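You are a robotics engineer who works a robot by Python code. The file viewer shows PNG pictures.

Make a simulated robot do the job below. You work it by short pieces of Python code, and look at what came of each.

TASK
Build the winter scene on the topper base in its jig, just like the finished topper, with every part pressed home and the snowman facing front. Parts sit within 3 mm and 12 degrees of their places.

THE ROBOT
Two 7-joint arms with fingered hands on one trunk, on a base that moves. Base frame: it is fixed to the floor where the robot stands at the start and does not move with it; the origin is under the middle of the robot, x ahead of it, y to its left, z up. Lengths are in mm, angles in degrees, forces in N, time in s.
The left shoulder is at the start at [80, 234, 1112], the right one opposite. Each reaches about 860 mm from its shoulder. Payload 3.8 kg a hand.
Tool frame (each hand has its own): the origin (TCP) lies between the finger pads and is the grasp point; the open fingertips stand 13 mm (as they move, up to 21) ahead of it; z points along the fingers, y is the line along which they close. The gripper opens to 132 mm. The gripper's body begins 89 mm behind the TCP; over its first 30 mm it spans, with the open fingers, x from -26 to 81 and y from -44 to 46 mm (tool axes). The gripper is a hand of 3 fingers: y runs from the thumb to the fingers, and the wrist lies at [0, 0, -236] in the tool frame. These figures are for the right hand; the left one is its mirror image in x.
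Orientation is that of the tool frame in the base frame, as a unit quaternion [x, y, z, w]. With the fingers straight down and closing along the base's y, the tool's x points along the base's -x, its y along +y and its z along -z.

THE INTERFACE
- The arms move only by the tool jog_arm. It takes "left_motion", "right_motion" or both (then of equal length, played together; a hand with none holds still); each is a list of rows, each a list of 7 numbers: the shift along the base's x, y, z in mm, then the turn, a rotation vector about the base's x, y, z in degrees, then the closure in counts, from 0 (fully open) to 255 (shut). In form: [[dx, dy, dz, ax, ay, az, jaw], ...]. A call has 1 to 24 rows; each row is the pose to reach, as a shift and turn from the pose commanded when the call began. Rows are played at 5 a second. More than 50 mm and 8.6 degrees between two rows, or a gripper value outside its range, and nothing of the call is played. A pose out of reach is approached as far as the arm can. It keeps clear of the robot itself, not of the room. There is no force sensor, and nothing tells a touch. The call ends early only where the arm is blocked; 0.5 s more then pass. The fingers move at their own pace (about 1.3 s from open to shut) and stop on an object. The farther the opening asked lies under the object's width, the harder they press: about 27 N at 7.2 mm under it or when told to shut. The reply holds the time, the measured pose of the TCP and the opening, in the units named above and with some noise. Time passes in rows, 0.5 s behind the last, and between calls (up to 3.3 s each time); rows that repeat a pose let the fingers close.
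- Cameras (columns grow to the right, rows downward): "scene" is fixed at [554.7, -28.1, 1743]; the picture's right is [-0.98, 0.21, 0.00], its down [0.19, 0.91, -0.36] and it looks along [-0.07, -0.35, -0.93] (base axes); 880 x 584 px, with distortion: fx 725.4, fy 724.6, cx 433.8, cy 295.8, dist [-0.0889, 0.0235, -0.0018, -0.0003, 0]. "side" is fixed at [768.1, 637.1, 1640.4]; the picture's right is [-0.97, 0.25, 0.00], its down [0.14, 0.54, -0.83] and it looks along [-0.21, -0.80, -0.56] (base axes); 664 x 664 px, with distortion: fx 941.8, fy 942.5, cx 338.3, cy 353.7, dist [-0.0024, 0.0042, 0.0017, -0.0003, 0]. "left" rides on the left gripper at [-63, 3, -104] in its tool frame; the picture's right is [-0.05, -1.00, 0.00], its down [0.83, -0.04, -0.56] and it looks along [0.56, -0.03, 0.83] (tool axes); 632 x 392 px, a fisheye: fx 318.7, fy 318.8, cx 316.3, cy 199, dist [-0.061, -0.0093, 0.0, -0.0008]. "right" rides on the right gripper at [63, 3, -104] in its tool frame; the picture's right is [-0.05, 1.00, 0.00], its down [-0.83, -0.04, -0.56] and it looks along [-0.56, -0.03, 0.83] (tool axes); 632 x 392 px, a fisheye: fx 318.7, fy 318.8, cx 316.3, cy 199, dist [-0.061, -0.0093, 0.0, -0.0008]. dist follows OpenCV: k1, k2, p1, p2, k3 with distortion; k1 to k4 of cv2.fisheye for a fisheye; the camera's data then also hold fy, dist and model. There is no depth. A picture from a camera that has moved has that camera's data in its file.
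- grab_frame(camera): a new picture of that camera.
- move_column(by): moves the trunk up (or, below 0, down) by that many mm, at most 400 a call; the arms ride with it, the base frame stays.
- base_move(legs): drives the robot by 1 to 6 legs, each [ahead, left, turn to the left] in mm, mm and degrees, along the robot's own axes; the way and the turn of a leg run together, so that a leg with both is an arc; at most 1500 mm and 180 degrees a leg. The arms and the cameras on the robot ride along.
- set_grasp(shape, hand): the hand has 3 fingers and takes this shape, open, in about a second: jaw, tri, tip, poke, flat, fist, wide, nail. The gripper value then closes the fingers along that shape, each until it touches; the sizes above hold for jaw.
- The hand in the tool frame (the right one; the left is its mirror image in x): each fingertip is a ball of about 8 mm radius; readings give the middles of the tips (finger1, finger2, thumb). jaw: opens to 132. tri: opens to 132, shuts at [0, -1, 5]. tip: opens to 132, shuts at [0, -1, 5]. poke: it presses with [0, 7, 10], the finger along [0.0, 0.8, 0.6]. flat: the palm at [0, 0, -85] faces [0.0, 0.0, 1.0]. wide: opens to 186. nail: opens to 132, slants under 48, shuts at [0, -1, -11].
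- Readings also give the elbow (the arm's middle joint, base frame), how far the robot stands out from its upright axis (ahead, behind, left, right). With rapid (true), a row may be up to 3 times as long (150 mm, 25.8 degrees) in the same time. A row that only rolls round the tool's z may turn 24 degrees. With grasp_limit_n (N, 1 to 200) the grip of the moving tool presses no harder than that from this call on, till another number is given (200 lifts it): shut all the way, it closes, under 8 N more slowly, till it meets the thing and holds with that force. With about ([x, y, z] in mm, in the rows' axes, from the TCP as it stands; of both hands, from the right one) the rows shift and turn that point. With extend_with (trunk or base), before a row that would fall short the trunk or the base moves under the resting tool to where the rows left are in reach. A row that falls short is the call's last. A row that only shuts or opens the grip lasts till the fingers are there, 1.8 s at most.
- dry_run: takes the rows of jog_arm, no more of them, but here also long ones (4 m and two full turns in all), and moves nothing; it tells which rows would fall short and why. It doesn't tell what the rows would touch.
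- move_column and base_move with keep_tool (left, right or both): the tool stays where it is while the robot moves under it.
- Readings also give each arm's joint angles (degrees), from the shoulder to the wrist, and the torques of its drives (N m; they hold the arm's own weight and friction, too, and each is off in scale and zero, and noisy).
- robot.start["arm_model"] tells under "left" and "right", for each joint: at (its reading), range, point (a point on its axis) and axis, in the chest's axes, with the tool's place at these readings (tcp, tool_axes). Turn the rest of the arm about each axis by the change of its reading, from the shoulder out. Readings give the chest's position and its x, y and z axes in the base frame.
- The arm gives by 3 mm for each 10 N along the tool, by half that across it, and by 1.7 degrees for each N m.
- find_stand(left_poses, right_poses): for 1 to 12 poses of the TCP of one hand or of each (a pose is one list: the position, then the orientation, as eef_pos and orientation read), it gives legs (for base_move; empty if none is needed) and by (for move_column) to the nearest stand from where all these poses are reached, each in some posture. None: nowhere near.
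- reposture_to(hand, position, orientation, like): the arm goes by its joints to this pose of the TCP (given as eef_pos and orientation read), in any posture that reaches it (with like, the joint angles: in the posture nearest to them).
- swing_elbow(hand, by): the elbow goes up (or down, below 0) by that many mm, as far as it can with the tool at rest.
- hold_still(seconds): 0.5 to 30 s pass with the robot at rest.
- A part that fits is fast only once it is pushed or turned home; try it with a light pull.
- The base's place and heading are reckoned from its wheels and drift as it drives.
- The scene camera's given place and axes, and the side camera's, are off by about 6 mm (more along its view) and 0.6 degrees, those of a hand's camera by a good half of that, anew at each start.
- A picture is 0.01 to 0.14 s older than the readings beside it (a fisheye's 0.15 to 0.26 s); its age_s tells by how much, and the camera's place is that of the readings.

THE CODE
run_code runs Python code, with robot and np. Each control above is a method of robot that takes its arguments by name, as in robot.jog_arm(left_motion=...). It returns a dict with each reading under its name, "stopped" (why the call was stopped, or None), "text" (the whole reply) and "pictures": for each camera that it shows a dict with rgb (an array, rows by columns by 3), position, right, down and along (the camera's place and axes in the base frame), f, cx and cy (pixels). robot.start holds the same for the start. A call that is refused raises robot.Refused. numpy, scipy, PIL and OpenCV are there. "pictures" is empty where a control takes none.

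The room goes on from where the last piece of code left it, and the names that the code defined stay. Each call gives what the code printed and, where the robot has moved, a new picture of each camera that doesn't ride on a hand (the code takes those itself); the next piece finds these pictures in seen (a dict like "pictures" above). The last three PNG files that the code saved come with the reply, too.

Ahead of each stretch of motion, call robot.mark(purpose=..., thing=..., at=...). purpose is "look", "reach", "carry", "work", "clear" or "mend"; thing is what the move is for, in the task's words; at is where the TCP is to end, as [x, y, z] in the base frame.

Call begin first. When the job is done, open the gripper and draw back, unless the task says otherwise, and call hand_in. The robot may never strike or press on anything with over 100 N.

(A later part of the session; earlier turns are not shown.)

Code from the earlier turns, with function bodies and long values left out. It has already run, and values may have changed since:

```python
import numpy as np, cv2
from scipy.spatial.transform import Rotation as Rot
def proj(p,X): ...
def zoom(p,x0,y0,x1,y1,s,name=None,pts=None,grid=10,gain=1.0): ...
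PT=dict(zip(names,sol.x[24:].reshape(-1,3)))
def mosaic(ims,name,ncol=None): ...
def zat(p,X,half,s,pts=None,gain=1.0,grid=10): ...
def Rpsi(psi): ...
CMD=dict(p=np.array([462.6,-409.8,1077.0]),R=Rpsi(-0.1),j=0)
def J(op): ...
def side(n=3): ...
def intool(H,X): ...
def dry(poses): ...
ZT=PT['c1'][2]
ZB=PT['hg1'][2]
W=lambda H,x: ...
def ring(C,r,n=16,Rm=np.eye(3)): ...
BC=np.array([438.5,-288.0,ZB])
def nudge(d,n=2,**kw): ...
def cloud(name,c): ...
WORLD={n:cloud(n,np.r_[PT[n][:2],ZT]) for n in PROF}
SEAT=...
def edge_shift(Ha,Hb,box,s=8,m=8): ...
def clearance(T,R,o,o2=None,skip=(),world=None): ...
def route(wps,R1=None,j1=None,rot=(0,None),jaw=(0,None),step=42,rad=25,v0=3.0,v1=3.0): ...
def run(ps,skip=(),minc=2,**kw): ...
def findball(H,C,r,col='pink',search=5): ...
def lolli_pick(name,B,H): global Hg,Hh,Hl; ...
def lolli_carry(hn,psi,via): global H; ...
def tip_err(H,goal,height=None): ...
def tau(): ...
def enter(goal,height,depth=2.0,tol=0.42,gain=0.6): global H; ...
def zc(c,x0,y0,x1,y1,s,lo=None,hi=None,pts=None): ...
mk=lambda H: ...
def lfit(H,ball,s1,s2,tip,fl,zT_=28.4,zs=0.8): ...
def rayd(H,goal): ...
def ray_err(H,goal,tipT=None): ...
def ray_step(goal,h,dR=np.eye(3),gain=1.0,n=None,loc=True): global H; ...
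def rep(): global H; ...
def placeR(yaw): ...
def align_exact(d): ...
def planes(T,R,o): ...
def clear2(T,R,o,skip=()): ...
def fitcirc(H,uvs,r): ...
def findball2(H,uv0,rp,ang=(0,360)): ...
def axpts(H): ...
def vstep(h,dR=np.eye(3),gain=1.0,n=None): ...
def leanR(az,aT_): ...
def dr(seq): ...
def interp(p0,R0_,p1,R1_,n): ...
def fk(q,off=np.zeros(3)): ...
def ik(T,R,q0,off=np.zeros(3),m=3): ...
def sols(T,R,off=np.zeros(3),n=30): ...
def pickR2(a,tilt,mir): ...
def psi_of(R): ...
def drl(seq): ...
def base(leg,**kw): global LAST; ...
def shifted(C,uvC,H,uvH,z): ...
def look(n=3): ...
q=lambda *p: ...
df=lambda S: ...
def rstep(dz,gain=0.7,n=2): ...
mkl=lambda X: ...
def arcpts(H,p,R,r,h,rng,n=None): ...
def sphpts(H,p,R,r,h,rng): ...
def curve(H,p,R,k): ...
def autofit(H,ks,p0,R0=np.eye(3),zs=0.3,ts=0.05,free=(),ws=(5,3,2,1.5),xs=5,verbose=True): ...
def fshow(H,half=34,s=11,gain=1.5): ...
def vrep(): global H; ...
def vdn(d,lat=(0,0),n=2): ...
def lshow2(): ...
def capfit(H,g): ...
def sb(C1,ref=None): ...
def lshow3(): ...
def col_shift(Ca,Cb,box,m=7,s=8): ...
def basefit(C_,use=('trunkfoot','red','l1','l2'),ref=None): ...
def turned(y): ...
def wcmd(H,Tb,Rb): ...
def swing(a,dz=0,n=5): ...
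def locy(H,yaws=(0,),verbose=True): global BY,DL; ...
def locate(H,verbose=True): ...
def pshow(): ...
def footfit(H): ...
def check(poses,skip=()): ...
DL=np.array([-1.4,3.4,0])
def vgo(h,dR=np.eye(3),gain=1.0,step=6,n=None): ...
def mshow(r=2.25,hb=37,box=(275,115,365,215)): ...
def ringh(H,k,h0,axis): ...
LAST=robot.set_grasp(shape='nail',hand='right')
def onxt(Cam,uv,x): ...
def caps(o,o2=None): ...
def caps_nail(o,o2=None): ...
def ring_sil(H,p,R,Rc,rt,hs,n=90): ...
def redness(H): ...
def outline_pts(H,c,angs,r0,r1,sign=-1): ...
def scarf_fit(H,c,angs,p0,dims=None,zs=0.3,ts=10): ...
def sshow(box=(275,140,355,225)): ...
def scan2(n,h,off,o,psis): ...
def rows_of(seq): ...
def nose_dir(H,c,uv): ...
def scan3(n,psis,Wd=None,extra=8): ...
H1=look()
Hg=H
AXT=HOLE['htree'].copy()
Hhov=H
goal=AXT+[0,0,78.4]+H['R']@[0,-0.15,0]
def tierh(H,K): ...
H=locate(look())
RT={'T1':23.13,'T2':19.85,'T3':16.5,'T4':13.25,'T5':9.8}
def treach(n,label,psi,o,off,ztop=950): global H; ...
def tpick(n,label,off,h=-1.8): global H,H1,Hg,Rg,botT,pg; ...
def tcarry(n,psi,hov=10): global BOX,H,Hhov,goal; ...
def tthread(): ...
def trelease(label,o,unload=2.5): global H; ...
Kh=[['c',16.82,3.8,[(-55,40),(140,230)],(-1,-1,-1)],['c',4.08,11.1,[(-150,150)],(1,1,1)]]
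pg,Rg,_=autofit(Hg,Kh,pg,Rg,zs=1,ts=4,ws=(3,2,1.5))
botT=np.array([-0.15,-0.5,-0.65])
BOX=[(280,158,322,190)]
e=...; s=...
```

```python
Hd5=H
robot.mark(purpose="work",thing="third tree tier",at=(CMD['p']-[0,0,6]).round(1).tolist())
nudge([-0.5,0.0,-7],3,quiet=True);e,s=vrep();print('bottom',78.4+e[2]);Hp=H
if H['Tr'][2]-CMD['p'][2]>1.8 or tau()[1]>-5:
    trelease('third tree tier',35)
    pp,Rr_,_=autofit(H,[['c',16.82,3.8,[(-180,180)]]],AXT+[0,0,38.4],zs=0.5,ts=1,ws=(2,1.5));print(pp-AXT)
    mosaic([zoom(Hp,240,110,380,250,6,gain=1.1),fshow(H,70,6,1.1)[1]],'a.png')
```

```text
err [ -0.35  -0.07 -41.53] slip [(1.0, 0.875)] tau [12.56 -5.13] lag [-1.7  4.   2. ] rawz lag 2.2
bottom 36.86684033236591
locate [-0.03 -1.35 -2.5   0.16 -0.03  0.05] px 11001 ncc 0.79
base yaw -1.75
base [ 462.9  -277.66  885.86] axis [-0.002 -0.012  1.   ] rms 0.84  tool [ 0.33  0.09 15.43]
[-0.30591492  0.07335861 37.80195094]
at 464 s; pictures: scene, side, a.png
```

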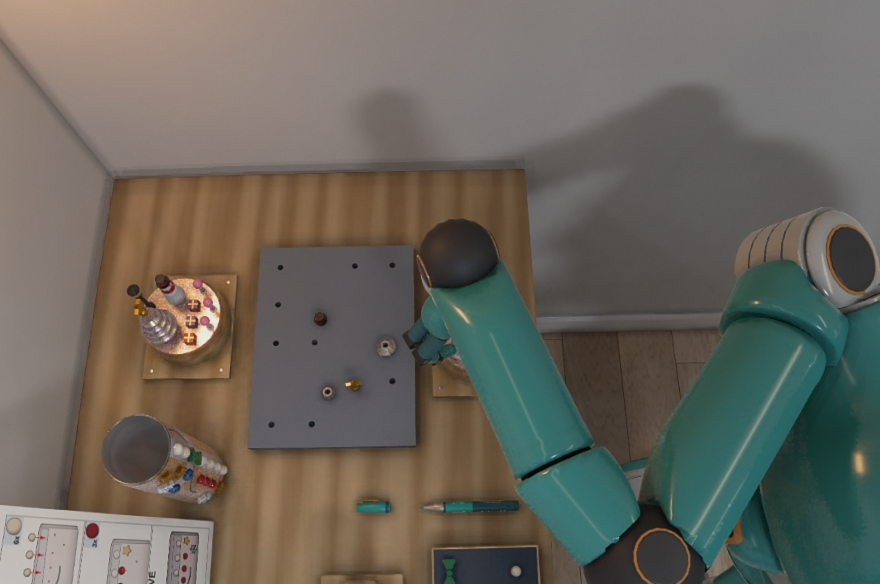

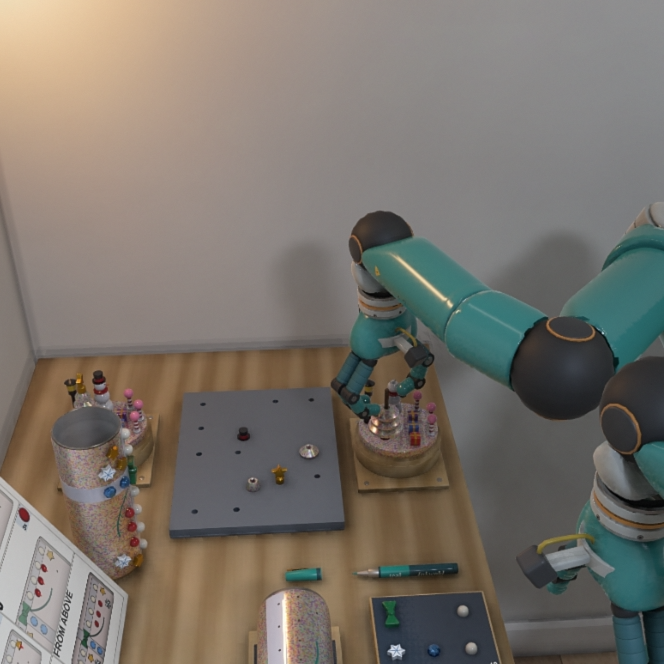

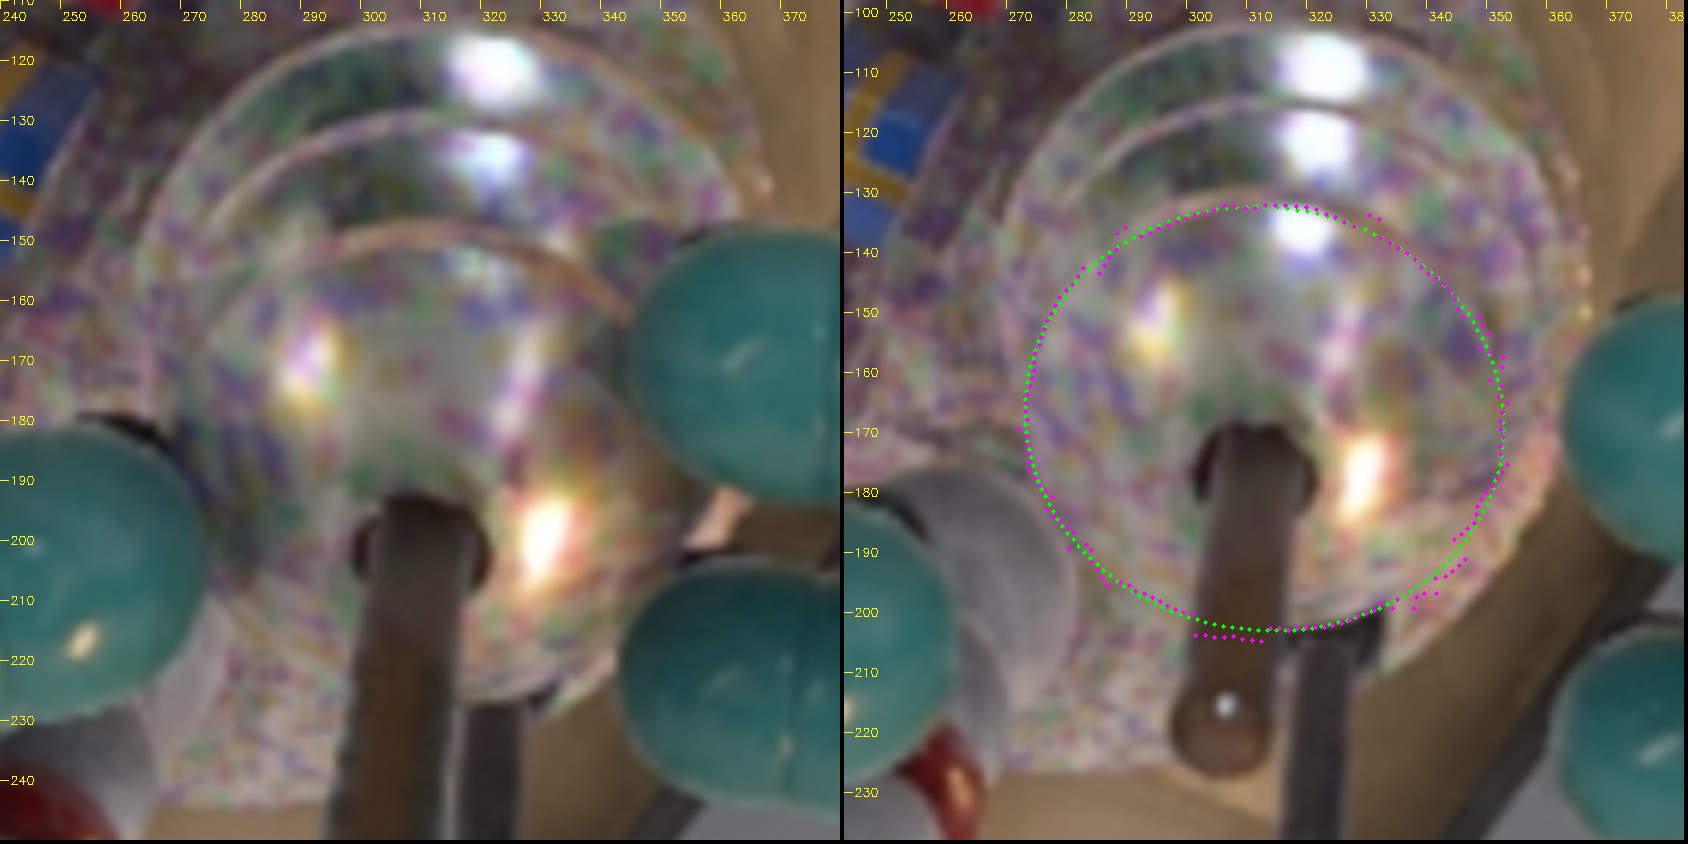

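```python
Hd6=H
WORLD['T3']=cloud('T3',AXT+[0,0,38]);RT['T4']=13.5;RT['T5']=10.2
SEAT.update(T4=('htree',48.8),T5=('htree',59.7),star=('htree',70.6))
for psi in range(-115,-30,5):
    R=Rpsi(psi);c=np.r_[PT['T4'][:2],ZT-1.5]-R@[0,0.5,0]
    print(psi,[min(clearance(c+[0,0,z],R,27,skip=('T4',)) for z in(0,10,20,30,40,50,60,80))], min(clearance(AXT+[0,0,z],R,26,skip=('trunk','T1','T2','T3')) for z in(47,55,65,75,85)))
```

```text
-115 [(8.0, 'T1')] (-0.6, 'lhead')
-110 [(6.9, 'T1')] (1.8, 'lhead')
-105 [(7.0, 'T1')] (4.0, 'lhead')
-100 [(8.1, 'T1')] (6.1, 'lhead')
-95 [(5.7, 'lhead')] (7.9, 'lhead')
-90 [(3.9, 'lhead')] (9.8, 'lhead')
-85 [(3.5, 'lhead')] (11.8, 'lhead')
-80 [(4.7, 'lhead')] (13.9, 'lhead')
-75 [(4.6, 'star')] (15.9, 'lhead')
-70 [(2.4, 'star')] (18.0, 'lhead')
-65 [(1.1, 'star')] (15.9, 'head')
-60 [(0.9, 'star')] (12.8, 'head')
-55 [(1.6, 'star')] (9.9, 'head')
-50 [(3.3, 'star')] (7.3, 'head')
-45 [(4.2, 'star')] (4.2, 'sball')
-40 [(2.1, 'star')] (1.3, 'sball')
-35 [(1.0, 'star')] (-1.0, 'sball')
at 464 s; pictures: none, as the robot has not moved
```

```python
C_=side();B0=np.r_[BC[:2],ZB]
mosaic([zat(C_,B0-[0,0,15],70,7,pts=np.vstack([ring(B0,56,24),ring(B0-[0,0,9],62,24)]),gain=1.2)],'a.png')
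JIG={'jig':np.vstack([ring(B0-[0,0,z],r,160) for r,z in((50,0),(57,0),(57,4),(63,6),(63,12),(63,20),(63,28))])}
JIG['jig']=JIG['jig'][np.argsort(-JIG['jig'][:,0])]
for psi in range(-150,-85,5):
    R=Rpsi(psi);c=np.r_[PT['T4'][:2],ZT-1.5]-R@[0,0.5,0]
    print(psi,min(clearance(c+[0,0,z]+d,R,27,skip=('T4',)) for z in(0,10,20,30,40,50,60,80) for d in(0,DL)),clearance(c+DL,R,27,world=JIG),dry([(CMD['p']+[0,0,50],CMD['R'],200),(c+[0,0,100],R,200),(c,R,200)])[:70])
```

```text
-150 (35.3, 'T1') (27.5, 'jig') every row is in reach
-145 (30.1, 'T1') (23.3, 'jig') every row is in reach
-140 (25.1, 'T1') (19.2, 'jig') every row is in reach
-135 (20.4, 'T1') (15.4, 'jig') every row is in reach
-130 (15.9, 'T1') (11.9, 'jig') every row is in reach
-125 (12.0, 'T1') (8.7, 'jig') every row is in reach
-120 (8.8, 'T1') (6.0, 'jig') every row is in reach
-115 (6.4, 'T1') (3.9, 'jig') every row is in reach
-110 (4.9, 'T1') (2.2, 'jig') every row is in reach
-105 (4.5, 'T1') (1.2, 'jig') every row is in reach
-100 (5.3, 'T1') (0.6, 'jig') every row is in reach
-95 (5.7, 'lhead') (0.8, 'jig') every row is in reach
-90 (3.5, 'lhead') (1.4, 'jig') every row is in reach
at 464 s; pictures: scene, side, a.png
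```

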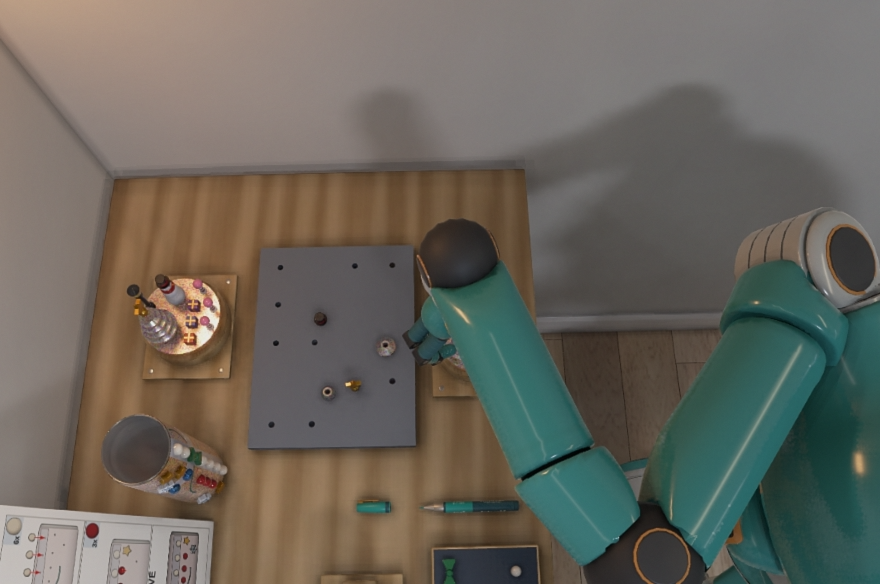

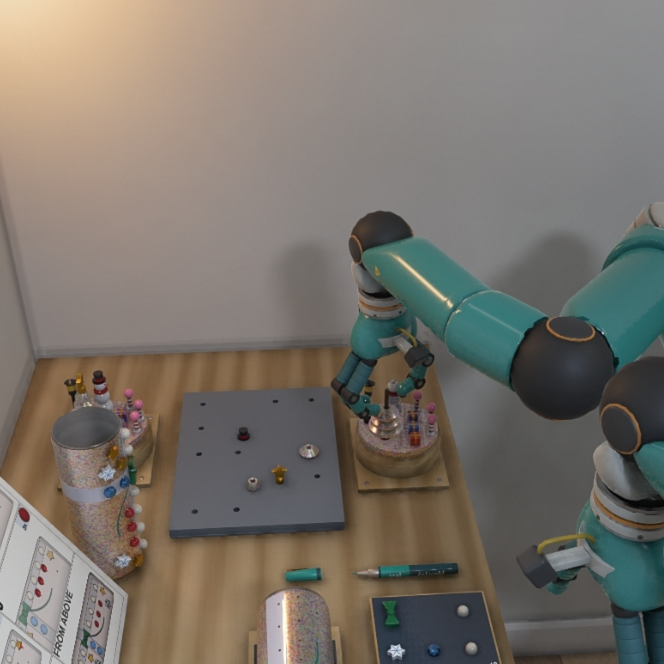

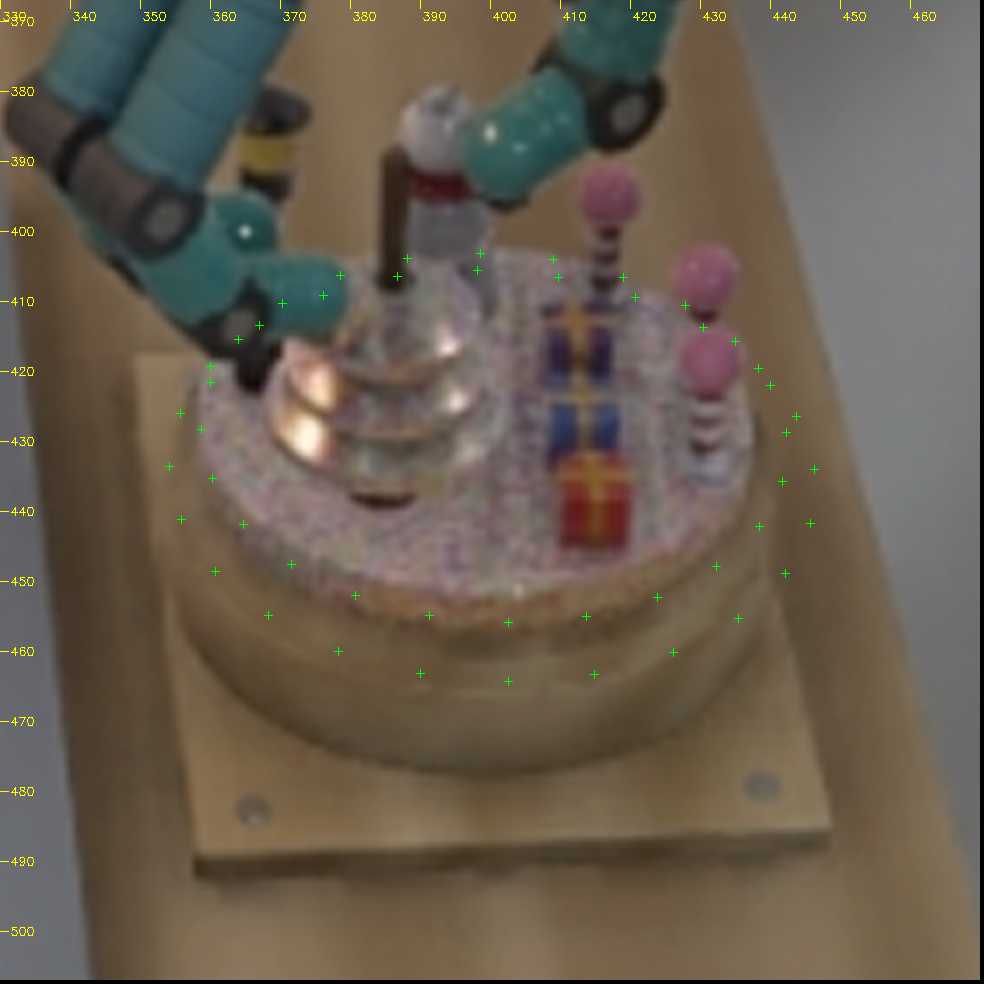

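```python
def treach(n,label,psi,o,off,ztop=950,drop=25,rend=25):
    global H
    R=Rpsi(psi);T=np.r_[PT[n][:2],ZT+22]-R@np.r_[off,0]
    robot.mark(purpose="reach",thing=label,at=(T-[0,0,23.5]).round(1).tolist())
    p=CMD['p'];up=ztop-p[2];mid=np.r_[p[:2]+(T-p)[:2]*0.8,ztop-5]
    ps=route([p+[0,0,up],mid,T+[0,0,drop],T],R,J(o),rot=(up+3,rend),jaw=(up+10,40),v0=8,rad=18)
    run(ps,skip=[k for k in RT if k!=n and WORLD[k][0,0]<520],minc=6);H=look()
    K=[['c',RT[n],3.8,[(-180,180)],(-1,-1,-1)],['c',4.05,11.0,[(-150,150)],(1,1,1)]]
    p0=np.r_[PT[n][:2],ZT]+[0.3,-0.8,0]
    p,_,K=autofit(H,K,p0,zs=0.02,free=((0,'r'),(1,'h')),ws=(7,5,3,2,1.5))
    mosaic(fshow(H,int(RT[n]*2.3+8),10,1.1),'a.png');return p,K
pt,Kt=treach('T4','fourth tree tier',-128,27,[0,0.5],drop=50,rend=60)
```

```text
clear (14.2, 'trunk') rows 14
t 466.6 stop None pos [563.7, -298.8, 835.3] err [ 2.1  9.9 -1.3] rot [0.41 0.2  0.05] open 26.0
   tips [[12.0, 21.5, -9.8], [-11.8, 20.4, -11.2], [-0.4, -21.1, -12.1]] elbow [428.9, -34.5, 1094.0] q [120.5, -11.6, 111.5, 105.2, 93.8, 86.3, 149.3] tau [16.48, 3.1, -6.79, 1.73, 0.14, -0.09, -0.11]
base [ 562.64 -309.21  814.6 ] axis [-0. -0.  1.] rms 0.63 [(np.float64(13.04), 3.8), (4.05, np.float64(11.51))] tool [-0.85  0.84 20.89]
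at 467 s; pictures: scene, side, a.png
```

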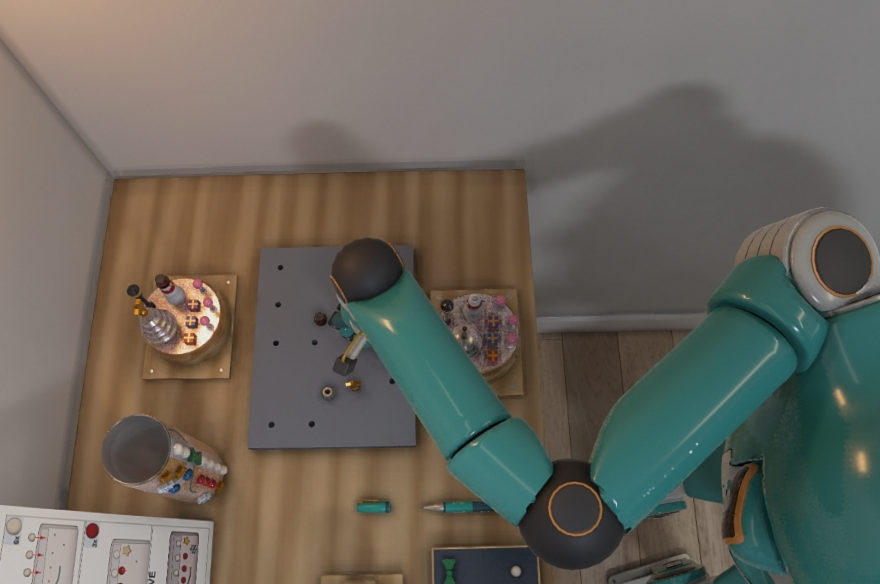

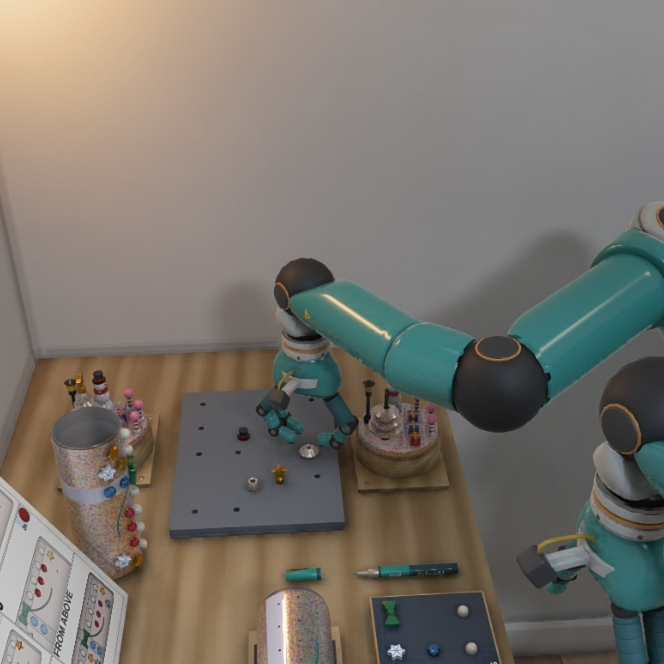

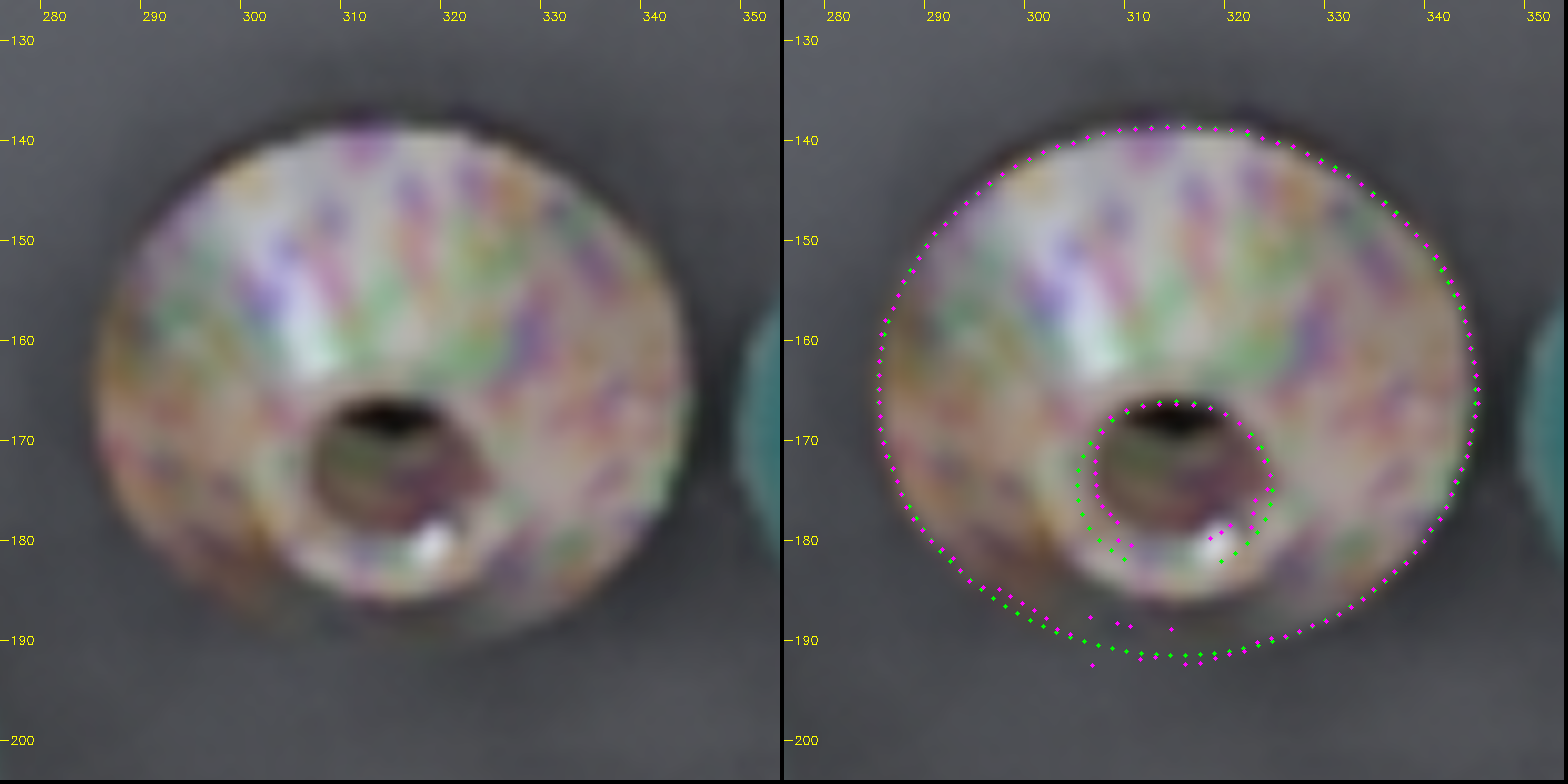

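```python
Kt=[['c',13.15,3.8,[(-150,150)],(-1,-1,-1)],['c',3.35,10.4,[(-120,-60),(60,150),(-170,-120)],(1,1,1)]]
Kh=tpick('T4','fourth tree tier',[0,1.3],h=-1.6)
```

```text
t 467.9 stop None pos [562.6, -299.4, 813.9] err [1.9 9.6 0.9] rot [0.31 0.15 0.1 ] open 26.0
   tips [[12.3, 21.0, -10.9], [-11.8, 20.4, -11.2], [-0.4, -21.1, -12.1]] elbow [430.0, -37.7, 1082.2] q [118.4, -12.1, 112.7, 104.8, 96.3, 84.6, 149.3] tau [15.24, 2.8, -6.0, 1.87, 0.13, -0.03, -0.08]
base [ 562.37 -310.27  815.73] axis [-0.  0.  1.] rms 0.68  tool [-0.37  1.56 -1.86]
t 469.0 stop None pos [562.3, -299.2, 813.9] err [1.6 9.8 0.9] rot [0.41 0.2  0.05] open 17.9
   tips [[12.0, 14.9, -11.2], [-11.8, 16.8, -10.3], [0.1, -19.0, -12.7]] elbow [430.0, -37.7, 1082.2] q [118.4, -12.1, 112.7, 104.8, 96.3, 84.7, 149.3] tau [15.3, 3.27, -6.14, 1.67, 0.11, -0.04, -0.15]
t 470.1 stop None pos [562.2, -298.5, 833.9] err [ 1.5 10.5  1.9] rot [ 0.41  0.2  -0.05] open 16.9
   tips [[12.0, 14.9, -11.2], [-11.8, 16.8, -10.3], [0.1, -19.0, -12.7]] elbow [426.8, -32.2, 1094.1] q [120.0, -11.8, 111.4, 105.5, 94.4, 86.3, 149.0] tau [16.47, 4.0, -6.44, 1.6, 0.05, -0.05, -0.08]
base [ 558.99 -308.45  833.11] axis [ 0.061 -0.153  0.986] rms 0.84  tool [-1.61 -1.41 -0.06]
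at 470 s; pictures: scene, side, a.png
```

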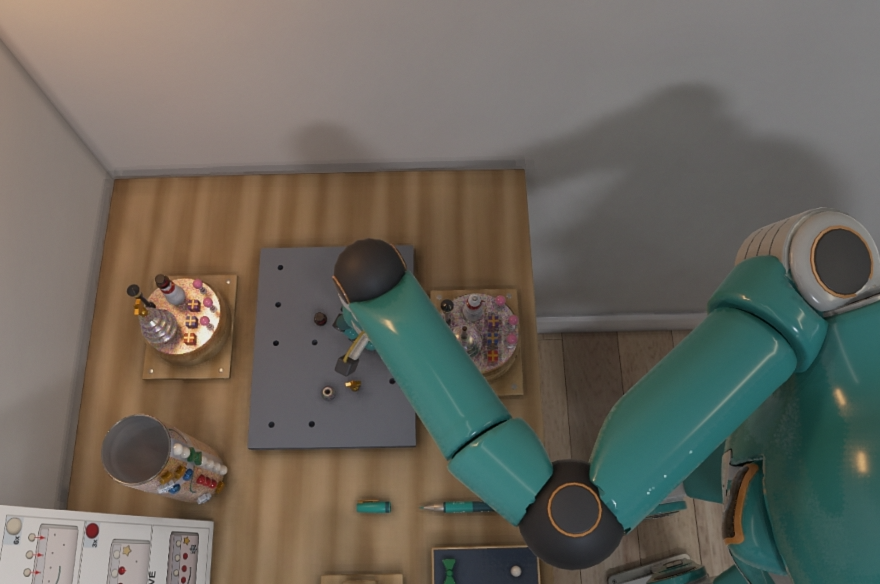

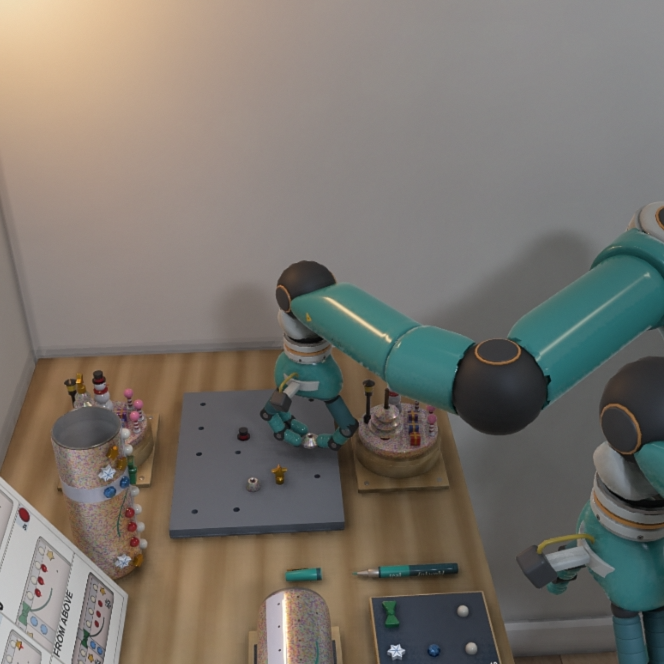

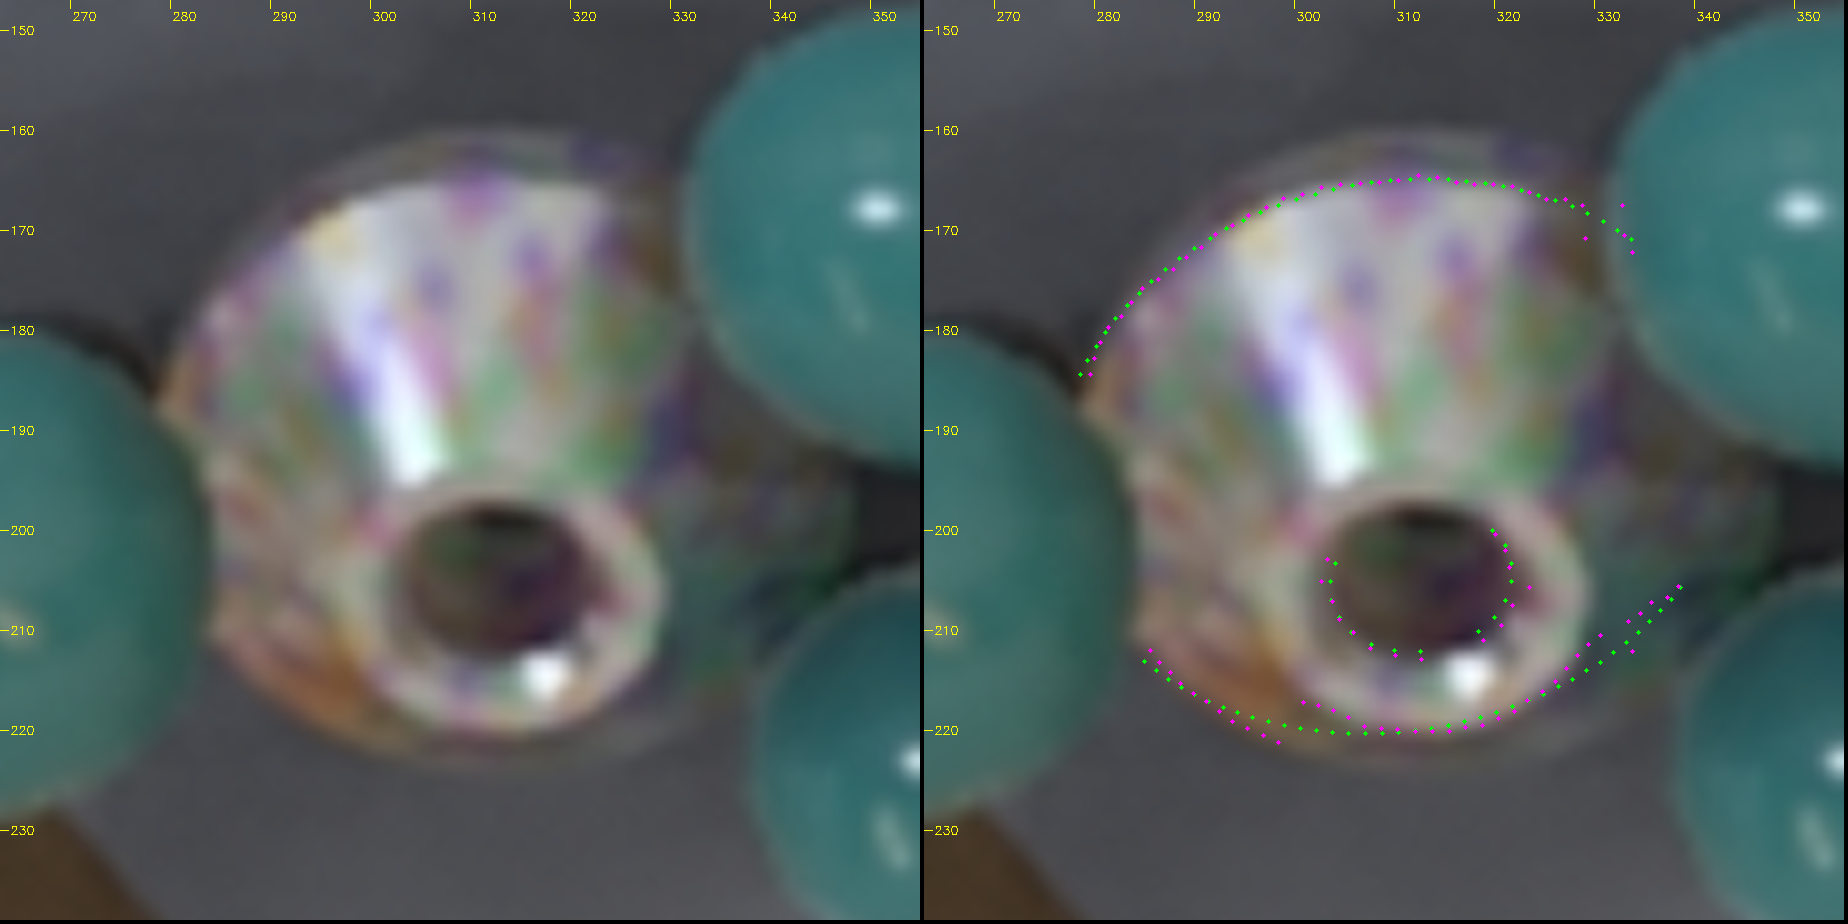

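```python
K4=[['c',13.2,3.8,[(-70,30),(95,250)]],['c',3.4,10.4,[(-170,150)],(1,1,1)]]
pa,Ra,Ka=autofit(H1,K4,W(H1,np.array([-0.4,1.5,-1.2])),zs=0.2,free=((0,'r'),(1,'r'),(1,'h')),ws=(3,2,1.5))
ims=fshow(H1,42,10,1.3)
pg,Rg,_=autofit(Hg,Ka,W(Hg,np.array([-1.0,0.0,-1.2])),zs=1,ts=3,ws=(2.5,2,1.5,1.2))
ims+=fshow(Hg,42,10,1.3);mosaic(ims,'a.png',2)
```

```text
base [ 562.09 -310.62  815.07] axis [-0. -0.  1.] rms 0.54 [(np.float64(13.28), 3.8), (np.float64(4.17), np.float64(11.07))] tool [-0.82  1.56 -1.21]
base [ 560.27 -309.45  835.03] axis [-0.006  0.013  1.   ] rms 0.64  tool [-1.62  0.2  -1.99]
at 470 s; pictures: a.png
```

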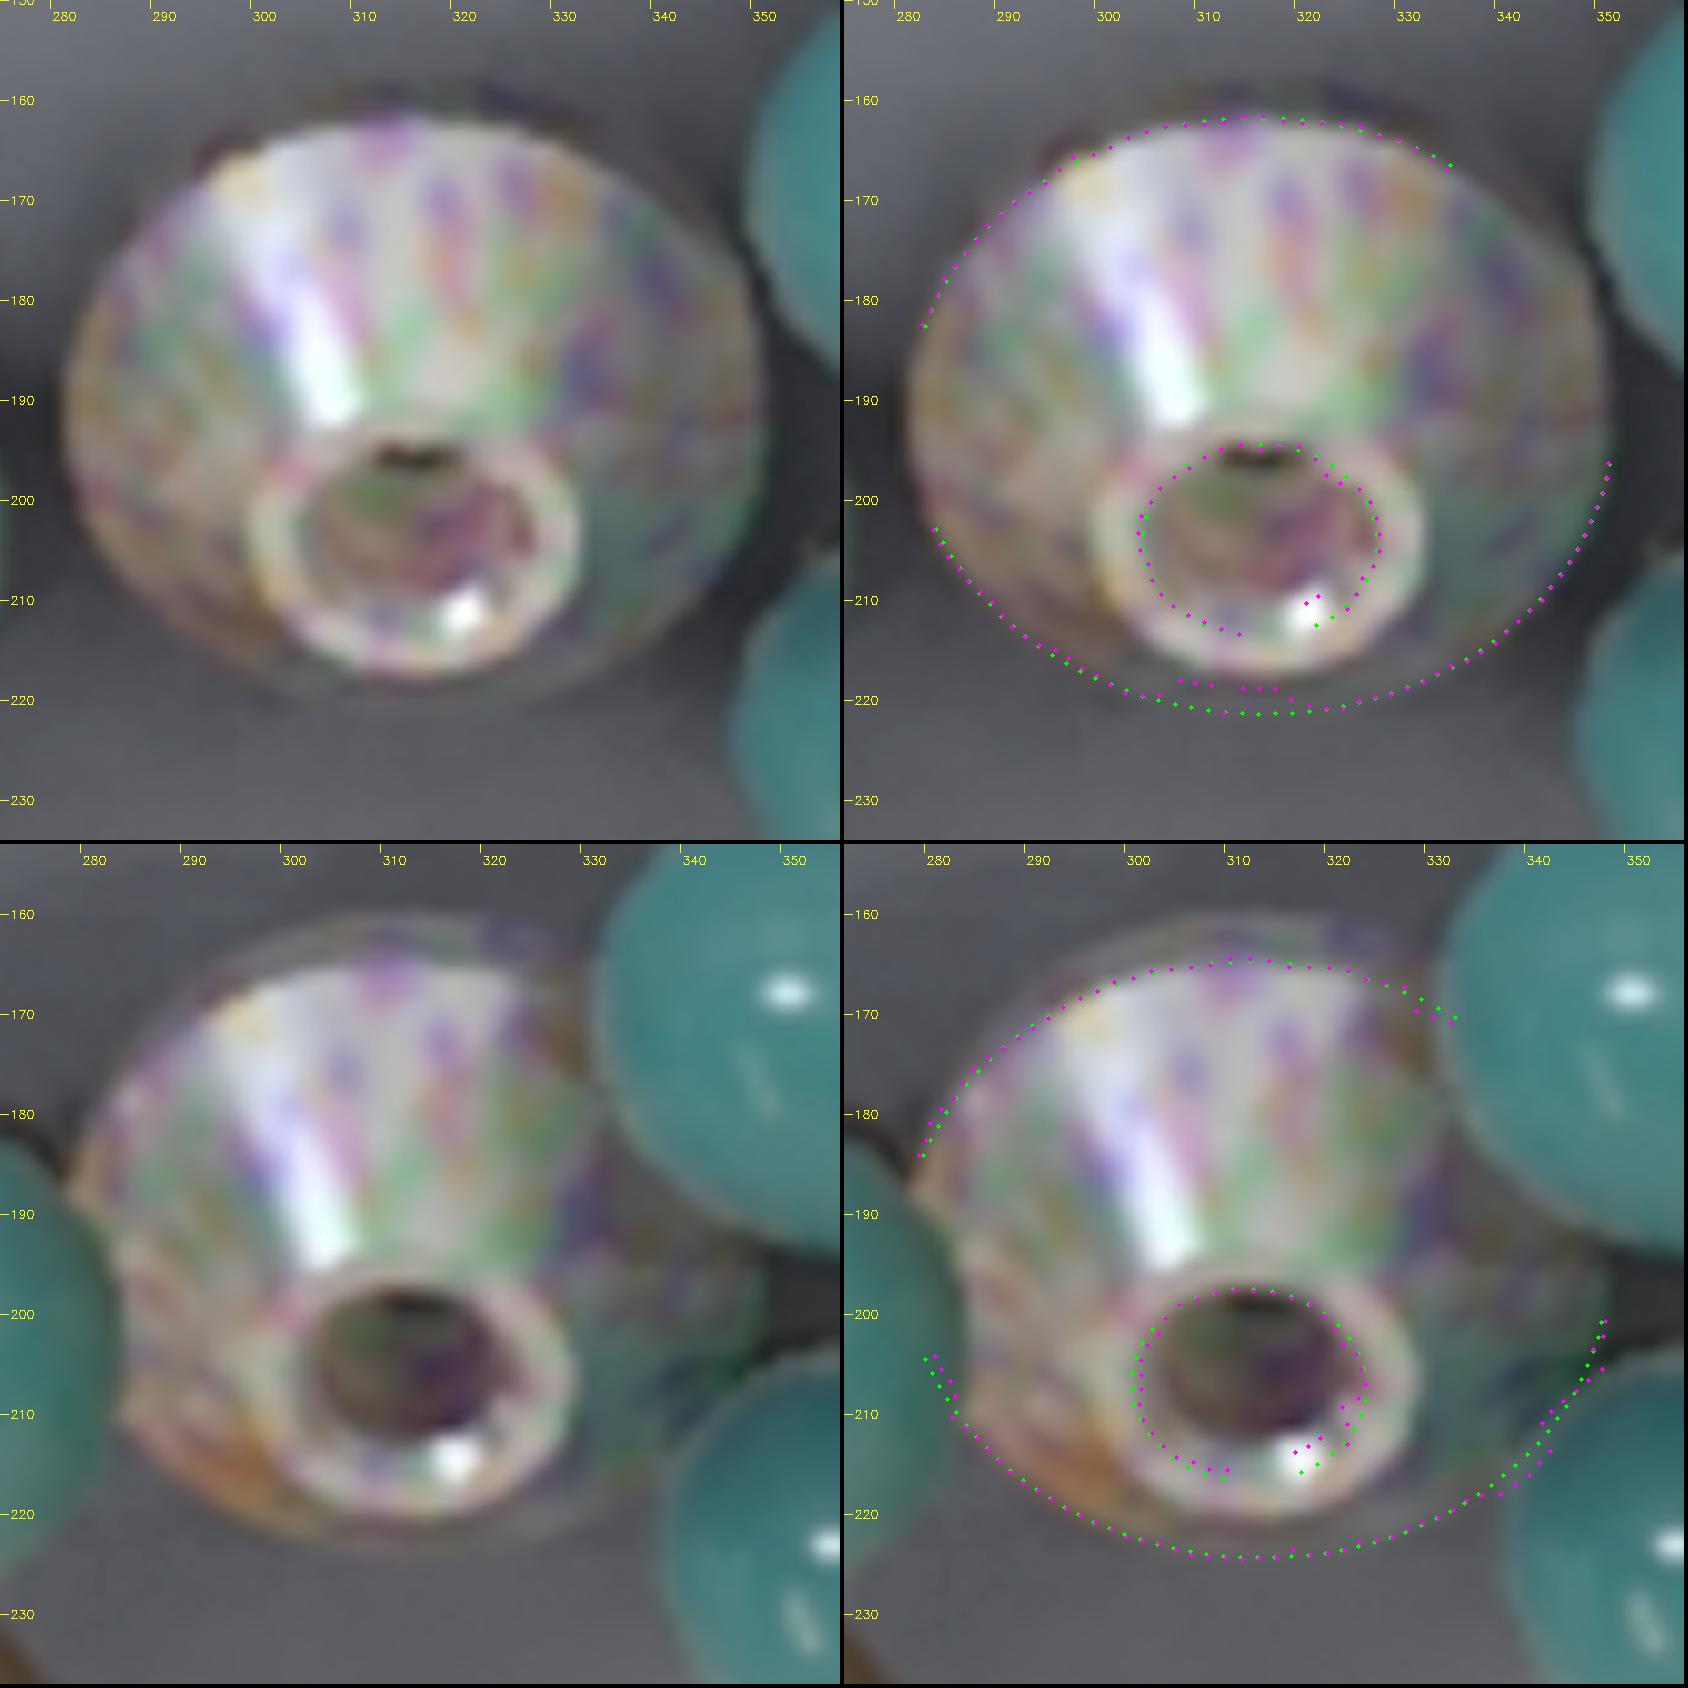

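```python
def tcarry(n,psi,hov=10,up=65,r0=30):
    global H,Hhov,goal,BOX
    WORLD.pop(n,None);goal=AXT+[0,0,78.4];R=Rpsi(psi)
    ax=R@Hg['R'].T@Rg[:,2];Ra=align_exact(-ax);rv=Rot.from_matrix(Ra).as_rotvec()*0.7;R=Rot.from_rotvec(rv).as_matrix()@R
    T=goal-DL*[1,1,0]+[0,0,hov]-R@botT+[0.4,-1.0,0];p=CMD['p']
    d=(p-T)[:2];d/=np.linalg.norm(d)
    ps=route([p+[0,0,up],np.r_[T[:2]+d*60,T[2]+18],T+[0,0,13],T],R,rot=(r0,20),v0=6,step=36,rad=30)
    run(ps,skip=('trunk',),quiet=True,minc=6)
    H=locate(look());Hhov=H;r=RT[n]
    u,v=proj(H,W(H,botT+[0,0,-11]))[0];BOX=[(int(u-r*1.4),int(v-11-r*1.6),int(u+r*0.9),int(v-11))]
    print('slip since pick',edge_shift(Hg,H,BOX[0]),'err',(W(H,botT)-goal).round(2))
botT=np.array([-1.8,0.2,-1.7])
tcarry('T4',-78,up=105,r0=75)
ph,Rh,_=autofit(H,Ka,W(H,botT),H['R']@Hg['R'].T@Rg,zs=0.5,ts=2,ws=(2,1.5))
mosaic(fshow(H,45,9,1.1),'a.png')
```

```text
clear (21.6, 'T2') rows 13
locate [-0.22  0.35  0.34  0.04  0.01 -0.01] px 11607 ncc 0.77
base yaw -1.69
slip since pick (-4.0, 8.0, 0.21) err [-0.25 -0.04 10.74]
base [ 463.24 -277.77  937.24] axis [-0.048 -0.011  0.999] rms 0.78  tool [-1.86  0.47 -1.74]
at 473 s; pictures: scene, side, a.png
```

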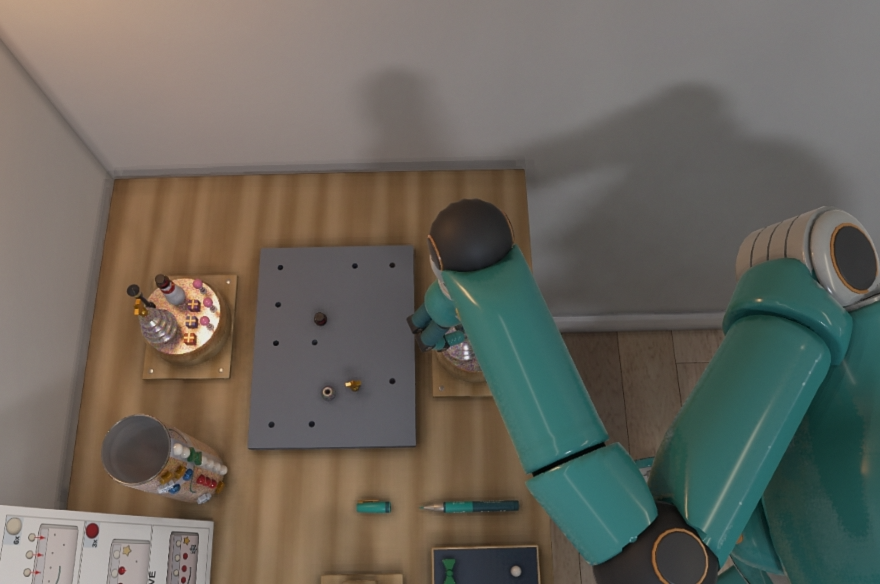

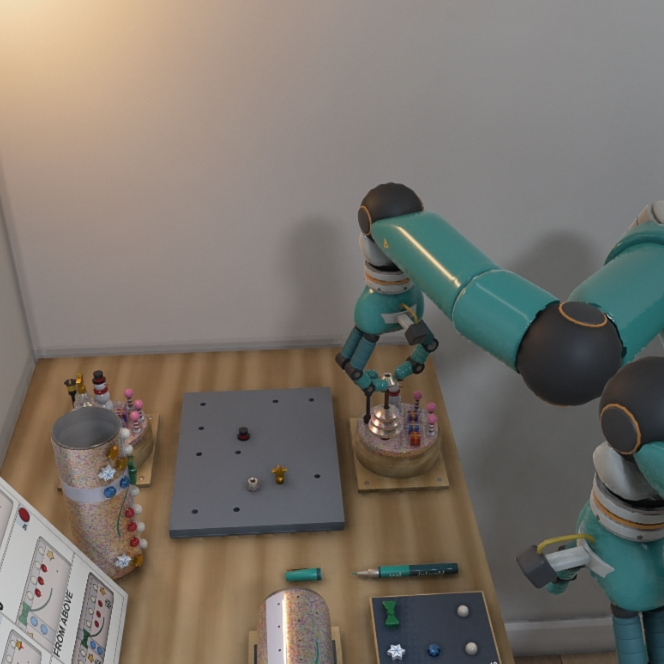

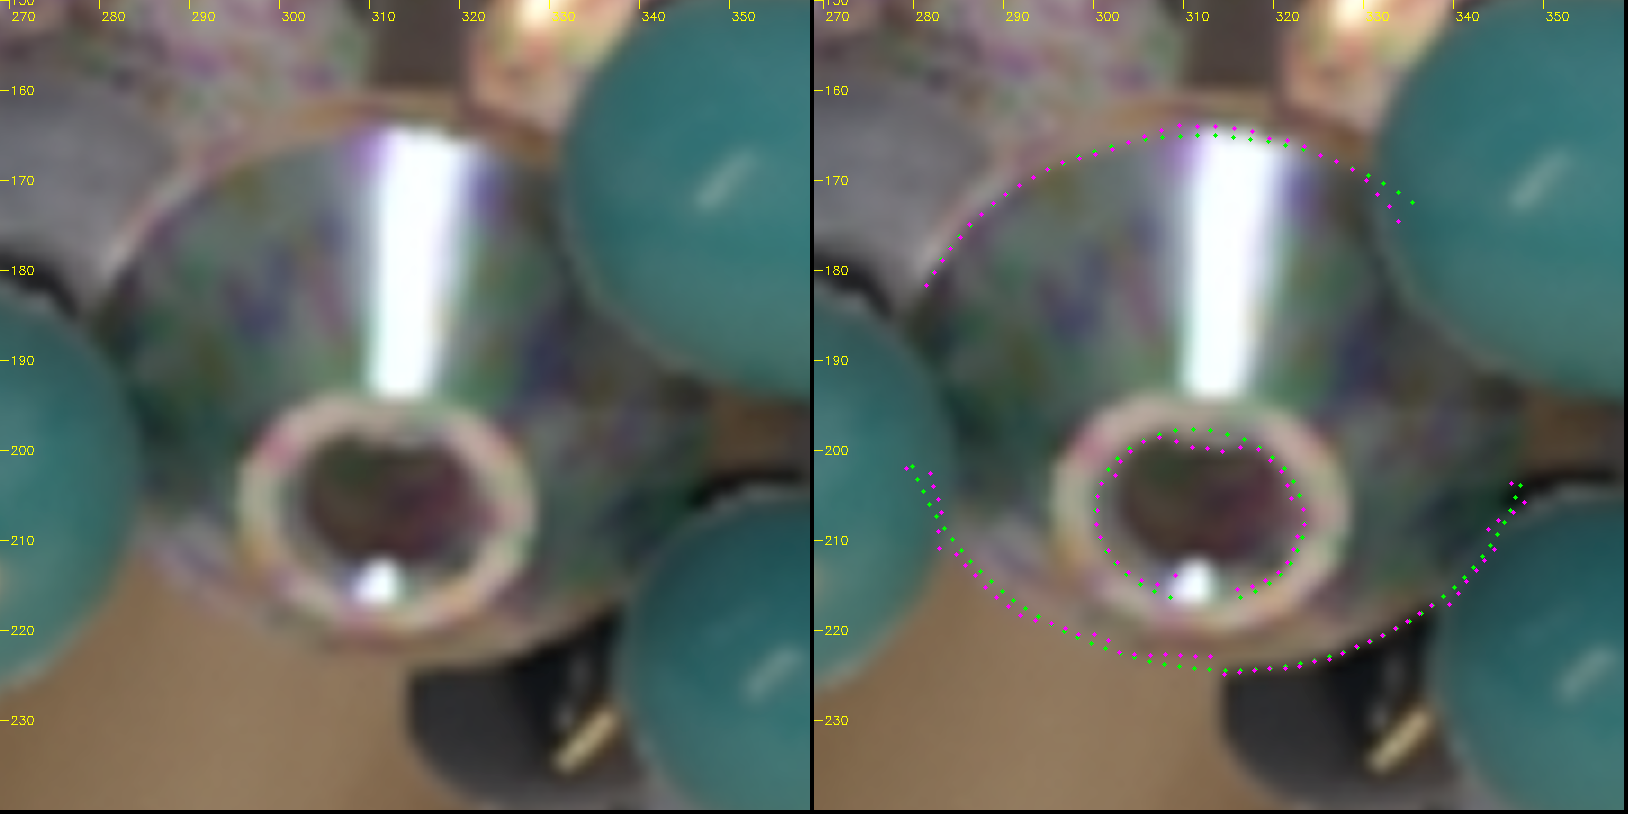

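```python
print(LAST['time_s'],CMD['p'].round(1),psi_of(CMD['R']))
H=locate(look());Hhov=H
botT=np.array([-1.85,0.2,-1.7]);BOX=[(290,170,328,198)]
err=W(H,botT)-goal;print(err.round(2))
if 8<err[2]<14:
    e,s=vgo(2.5,Rot.from_euler('y',1.2,degrees=True).as_matrix())
sshow((272,150,352,230))
```

```text
473.1 [ 464.4 -280.4  934.8] -78
locate [-0.21  0.3   0.41  0.09  0.01  0.01] px 11629 ncc 0.77
base yaw -1.71
[-0.22 -0.13 10.81]
err [ 0.15 -0.29  1.88] slip [(0.0, 0.0)] tau [12.77 -5.51] lag [-1.9  4.  -0. ] rawz lag 0.3
at 474 s; pictures: scene, side, a.png
```

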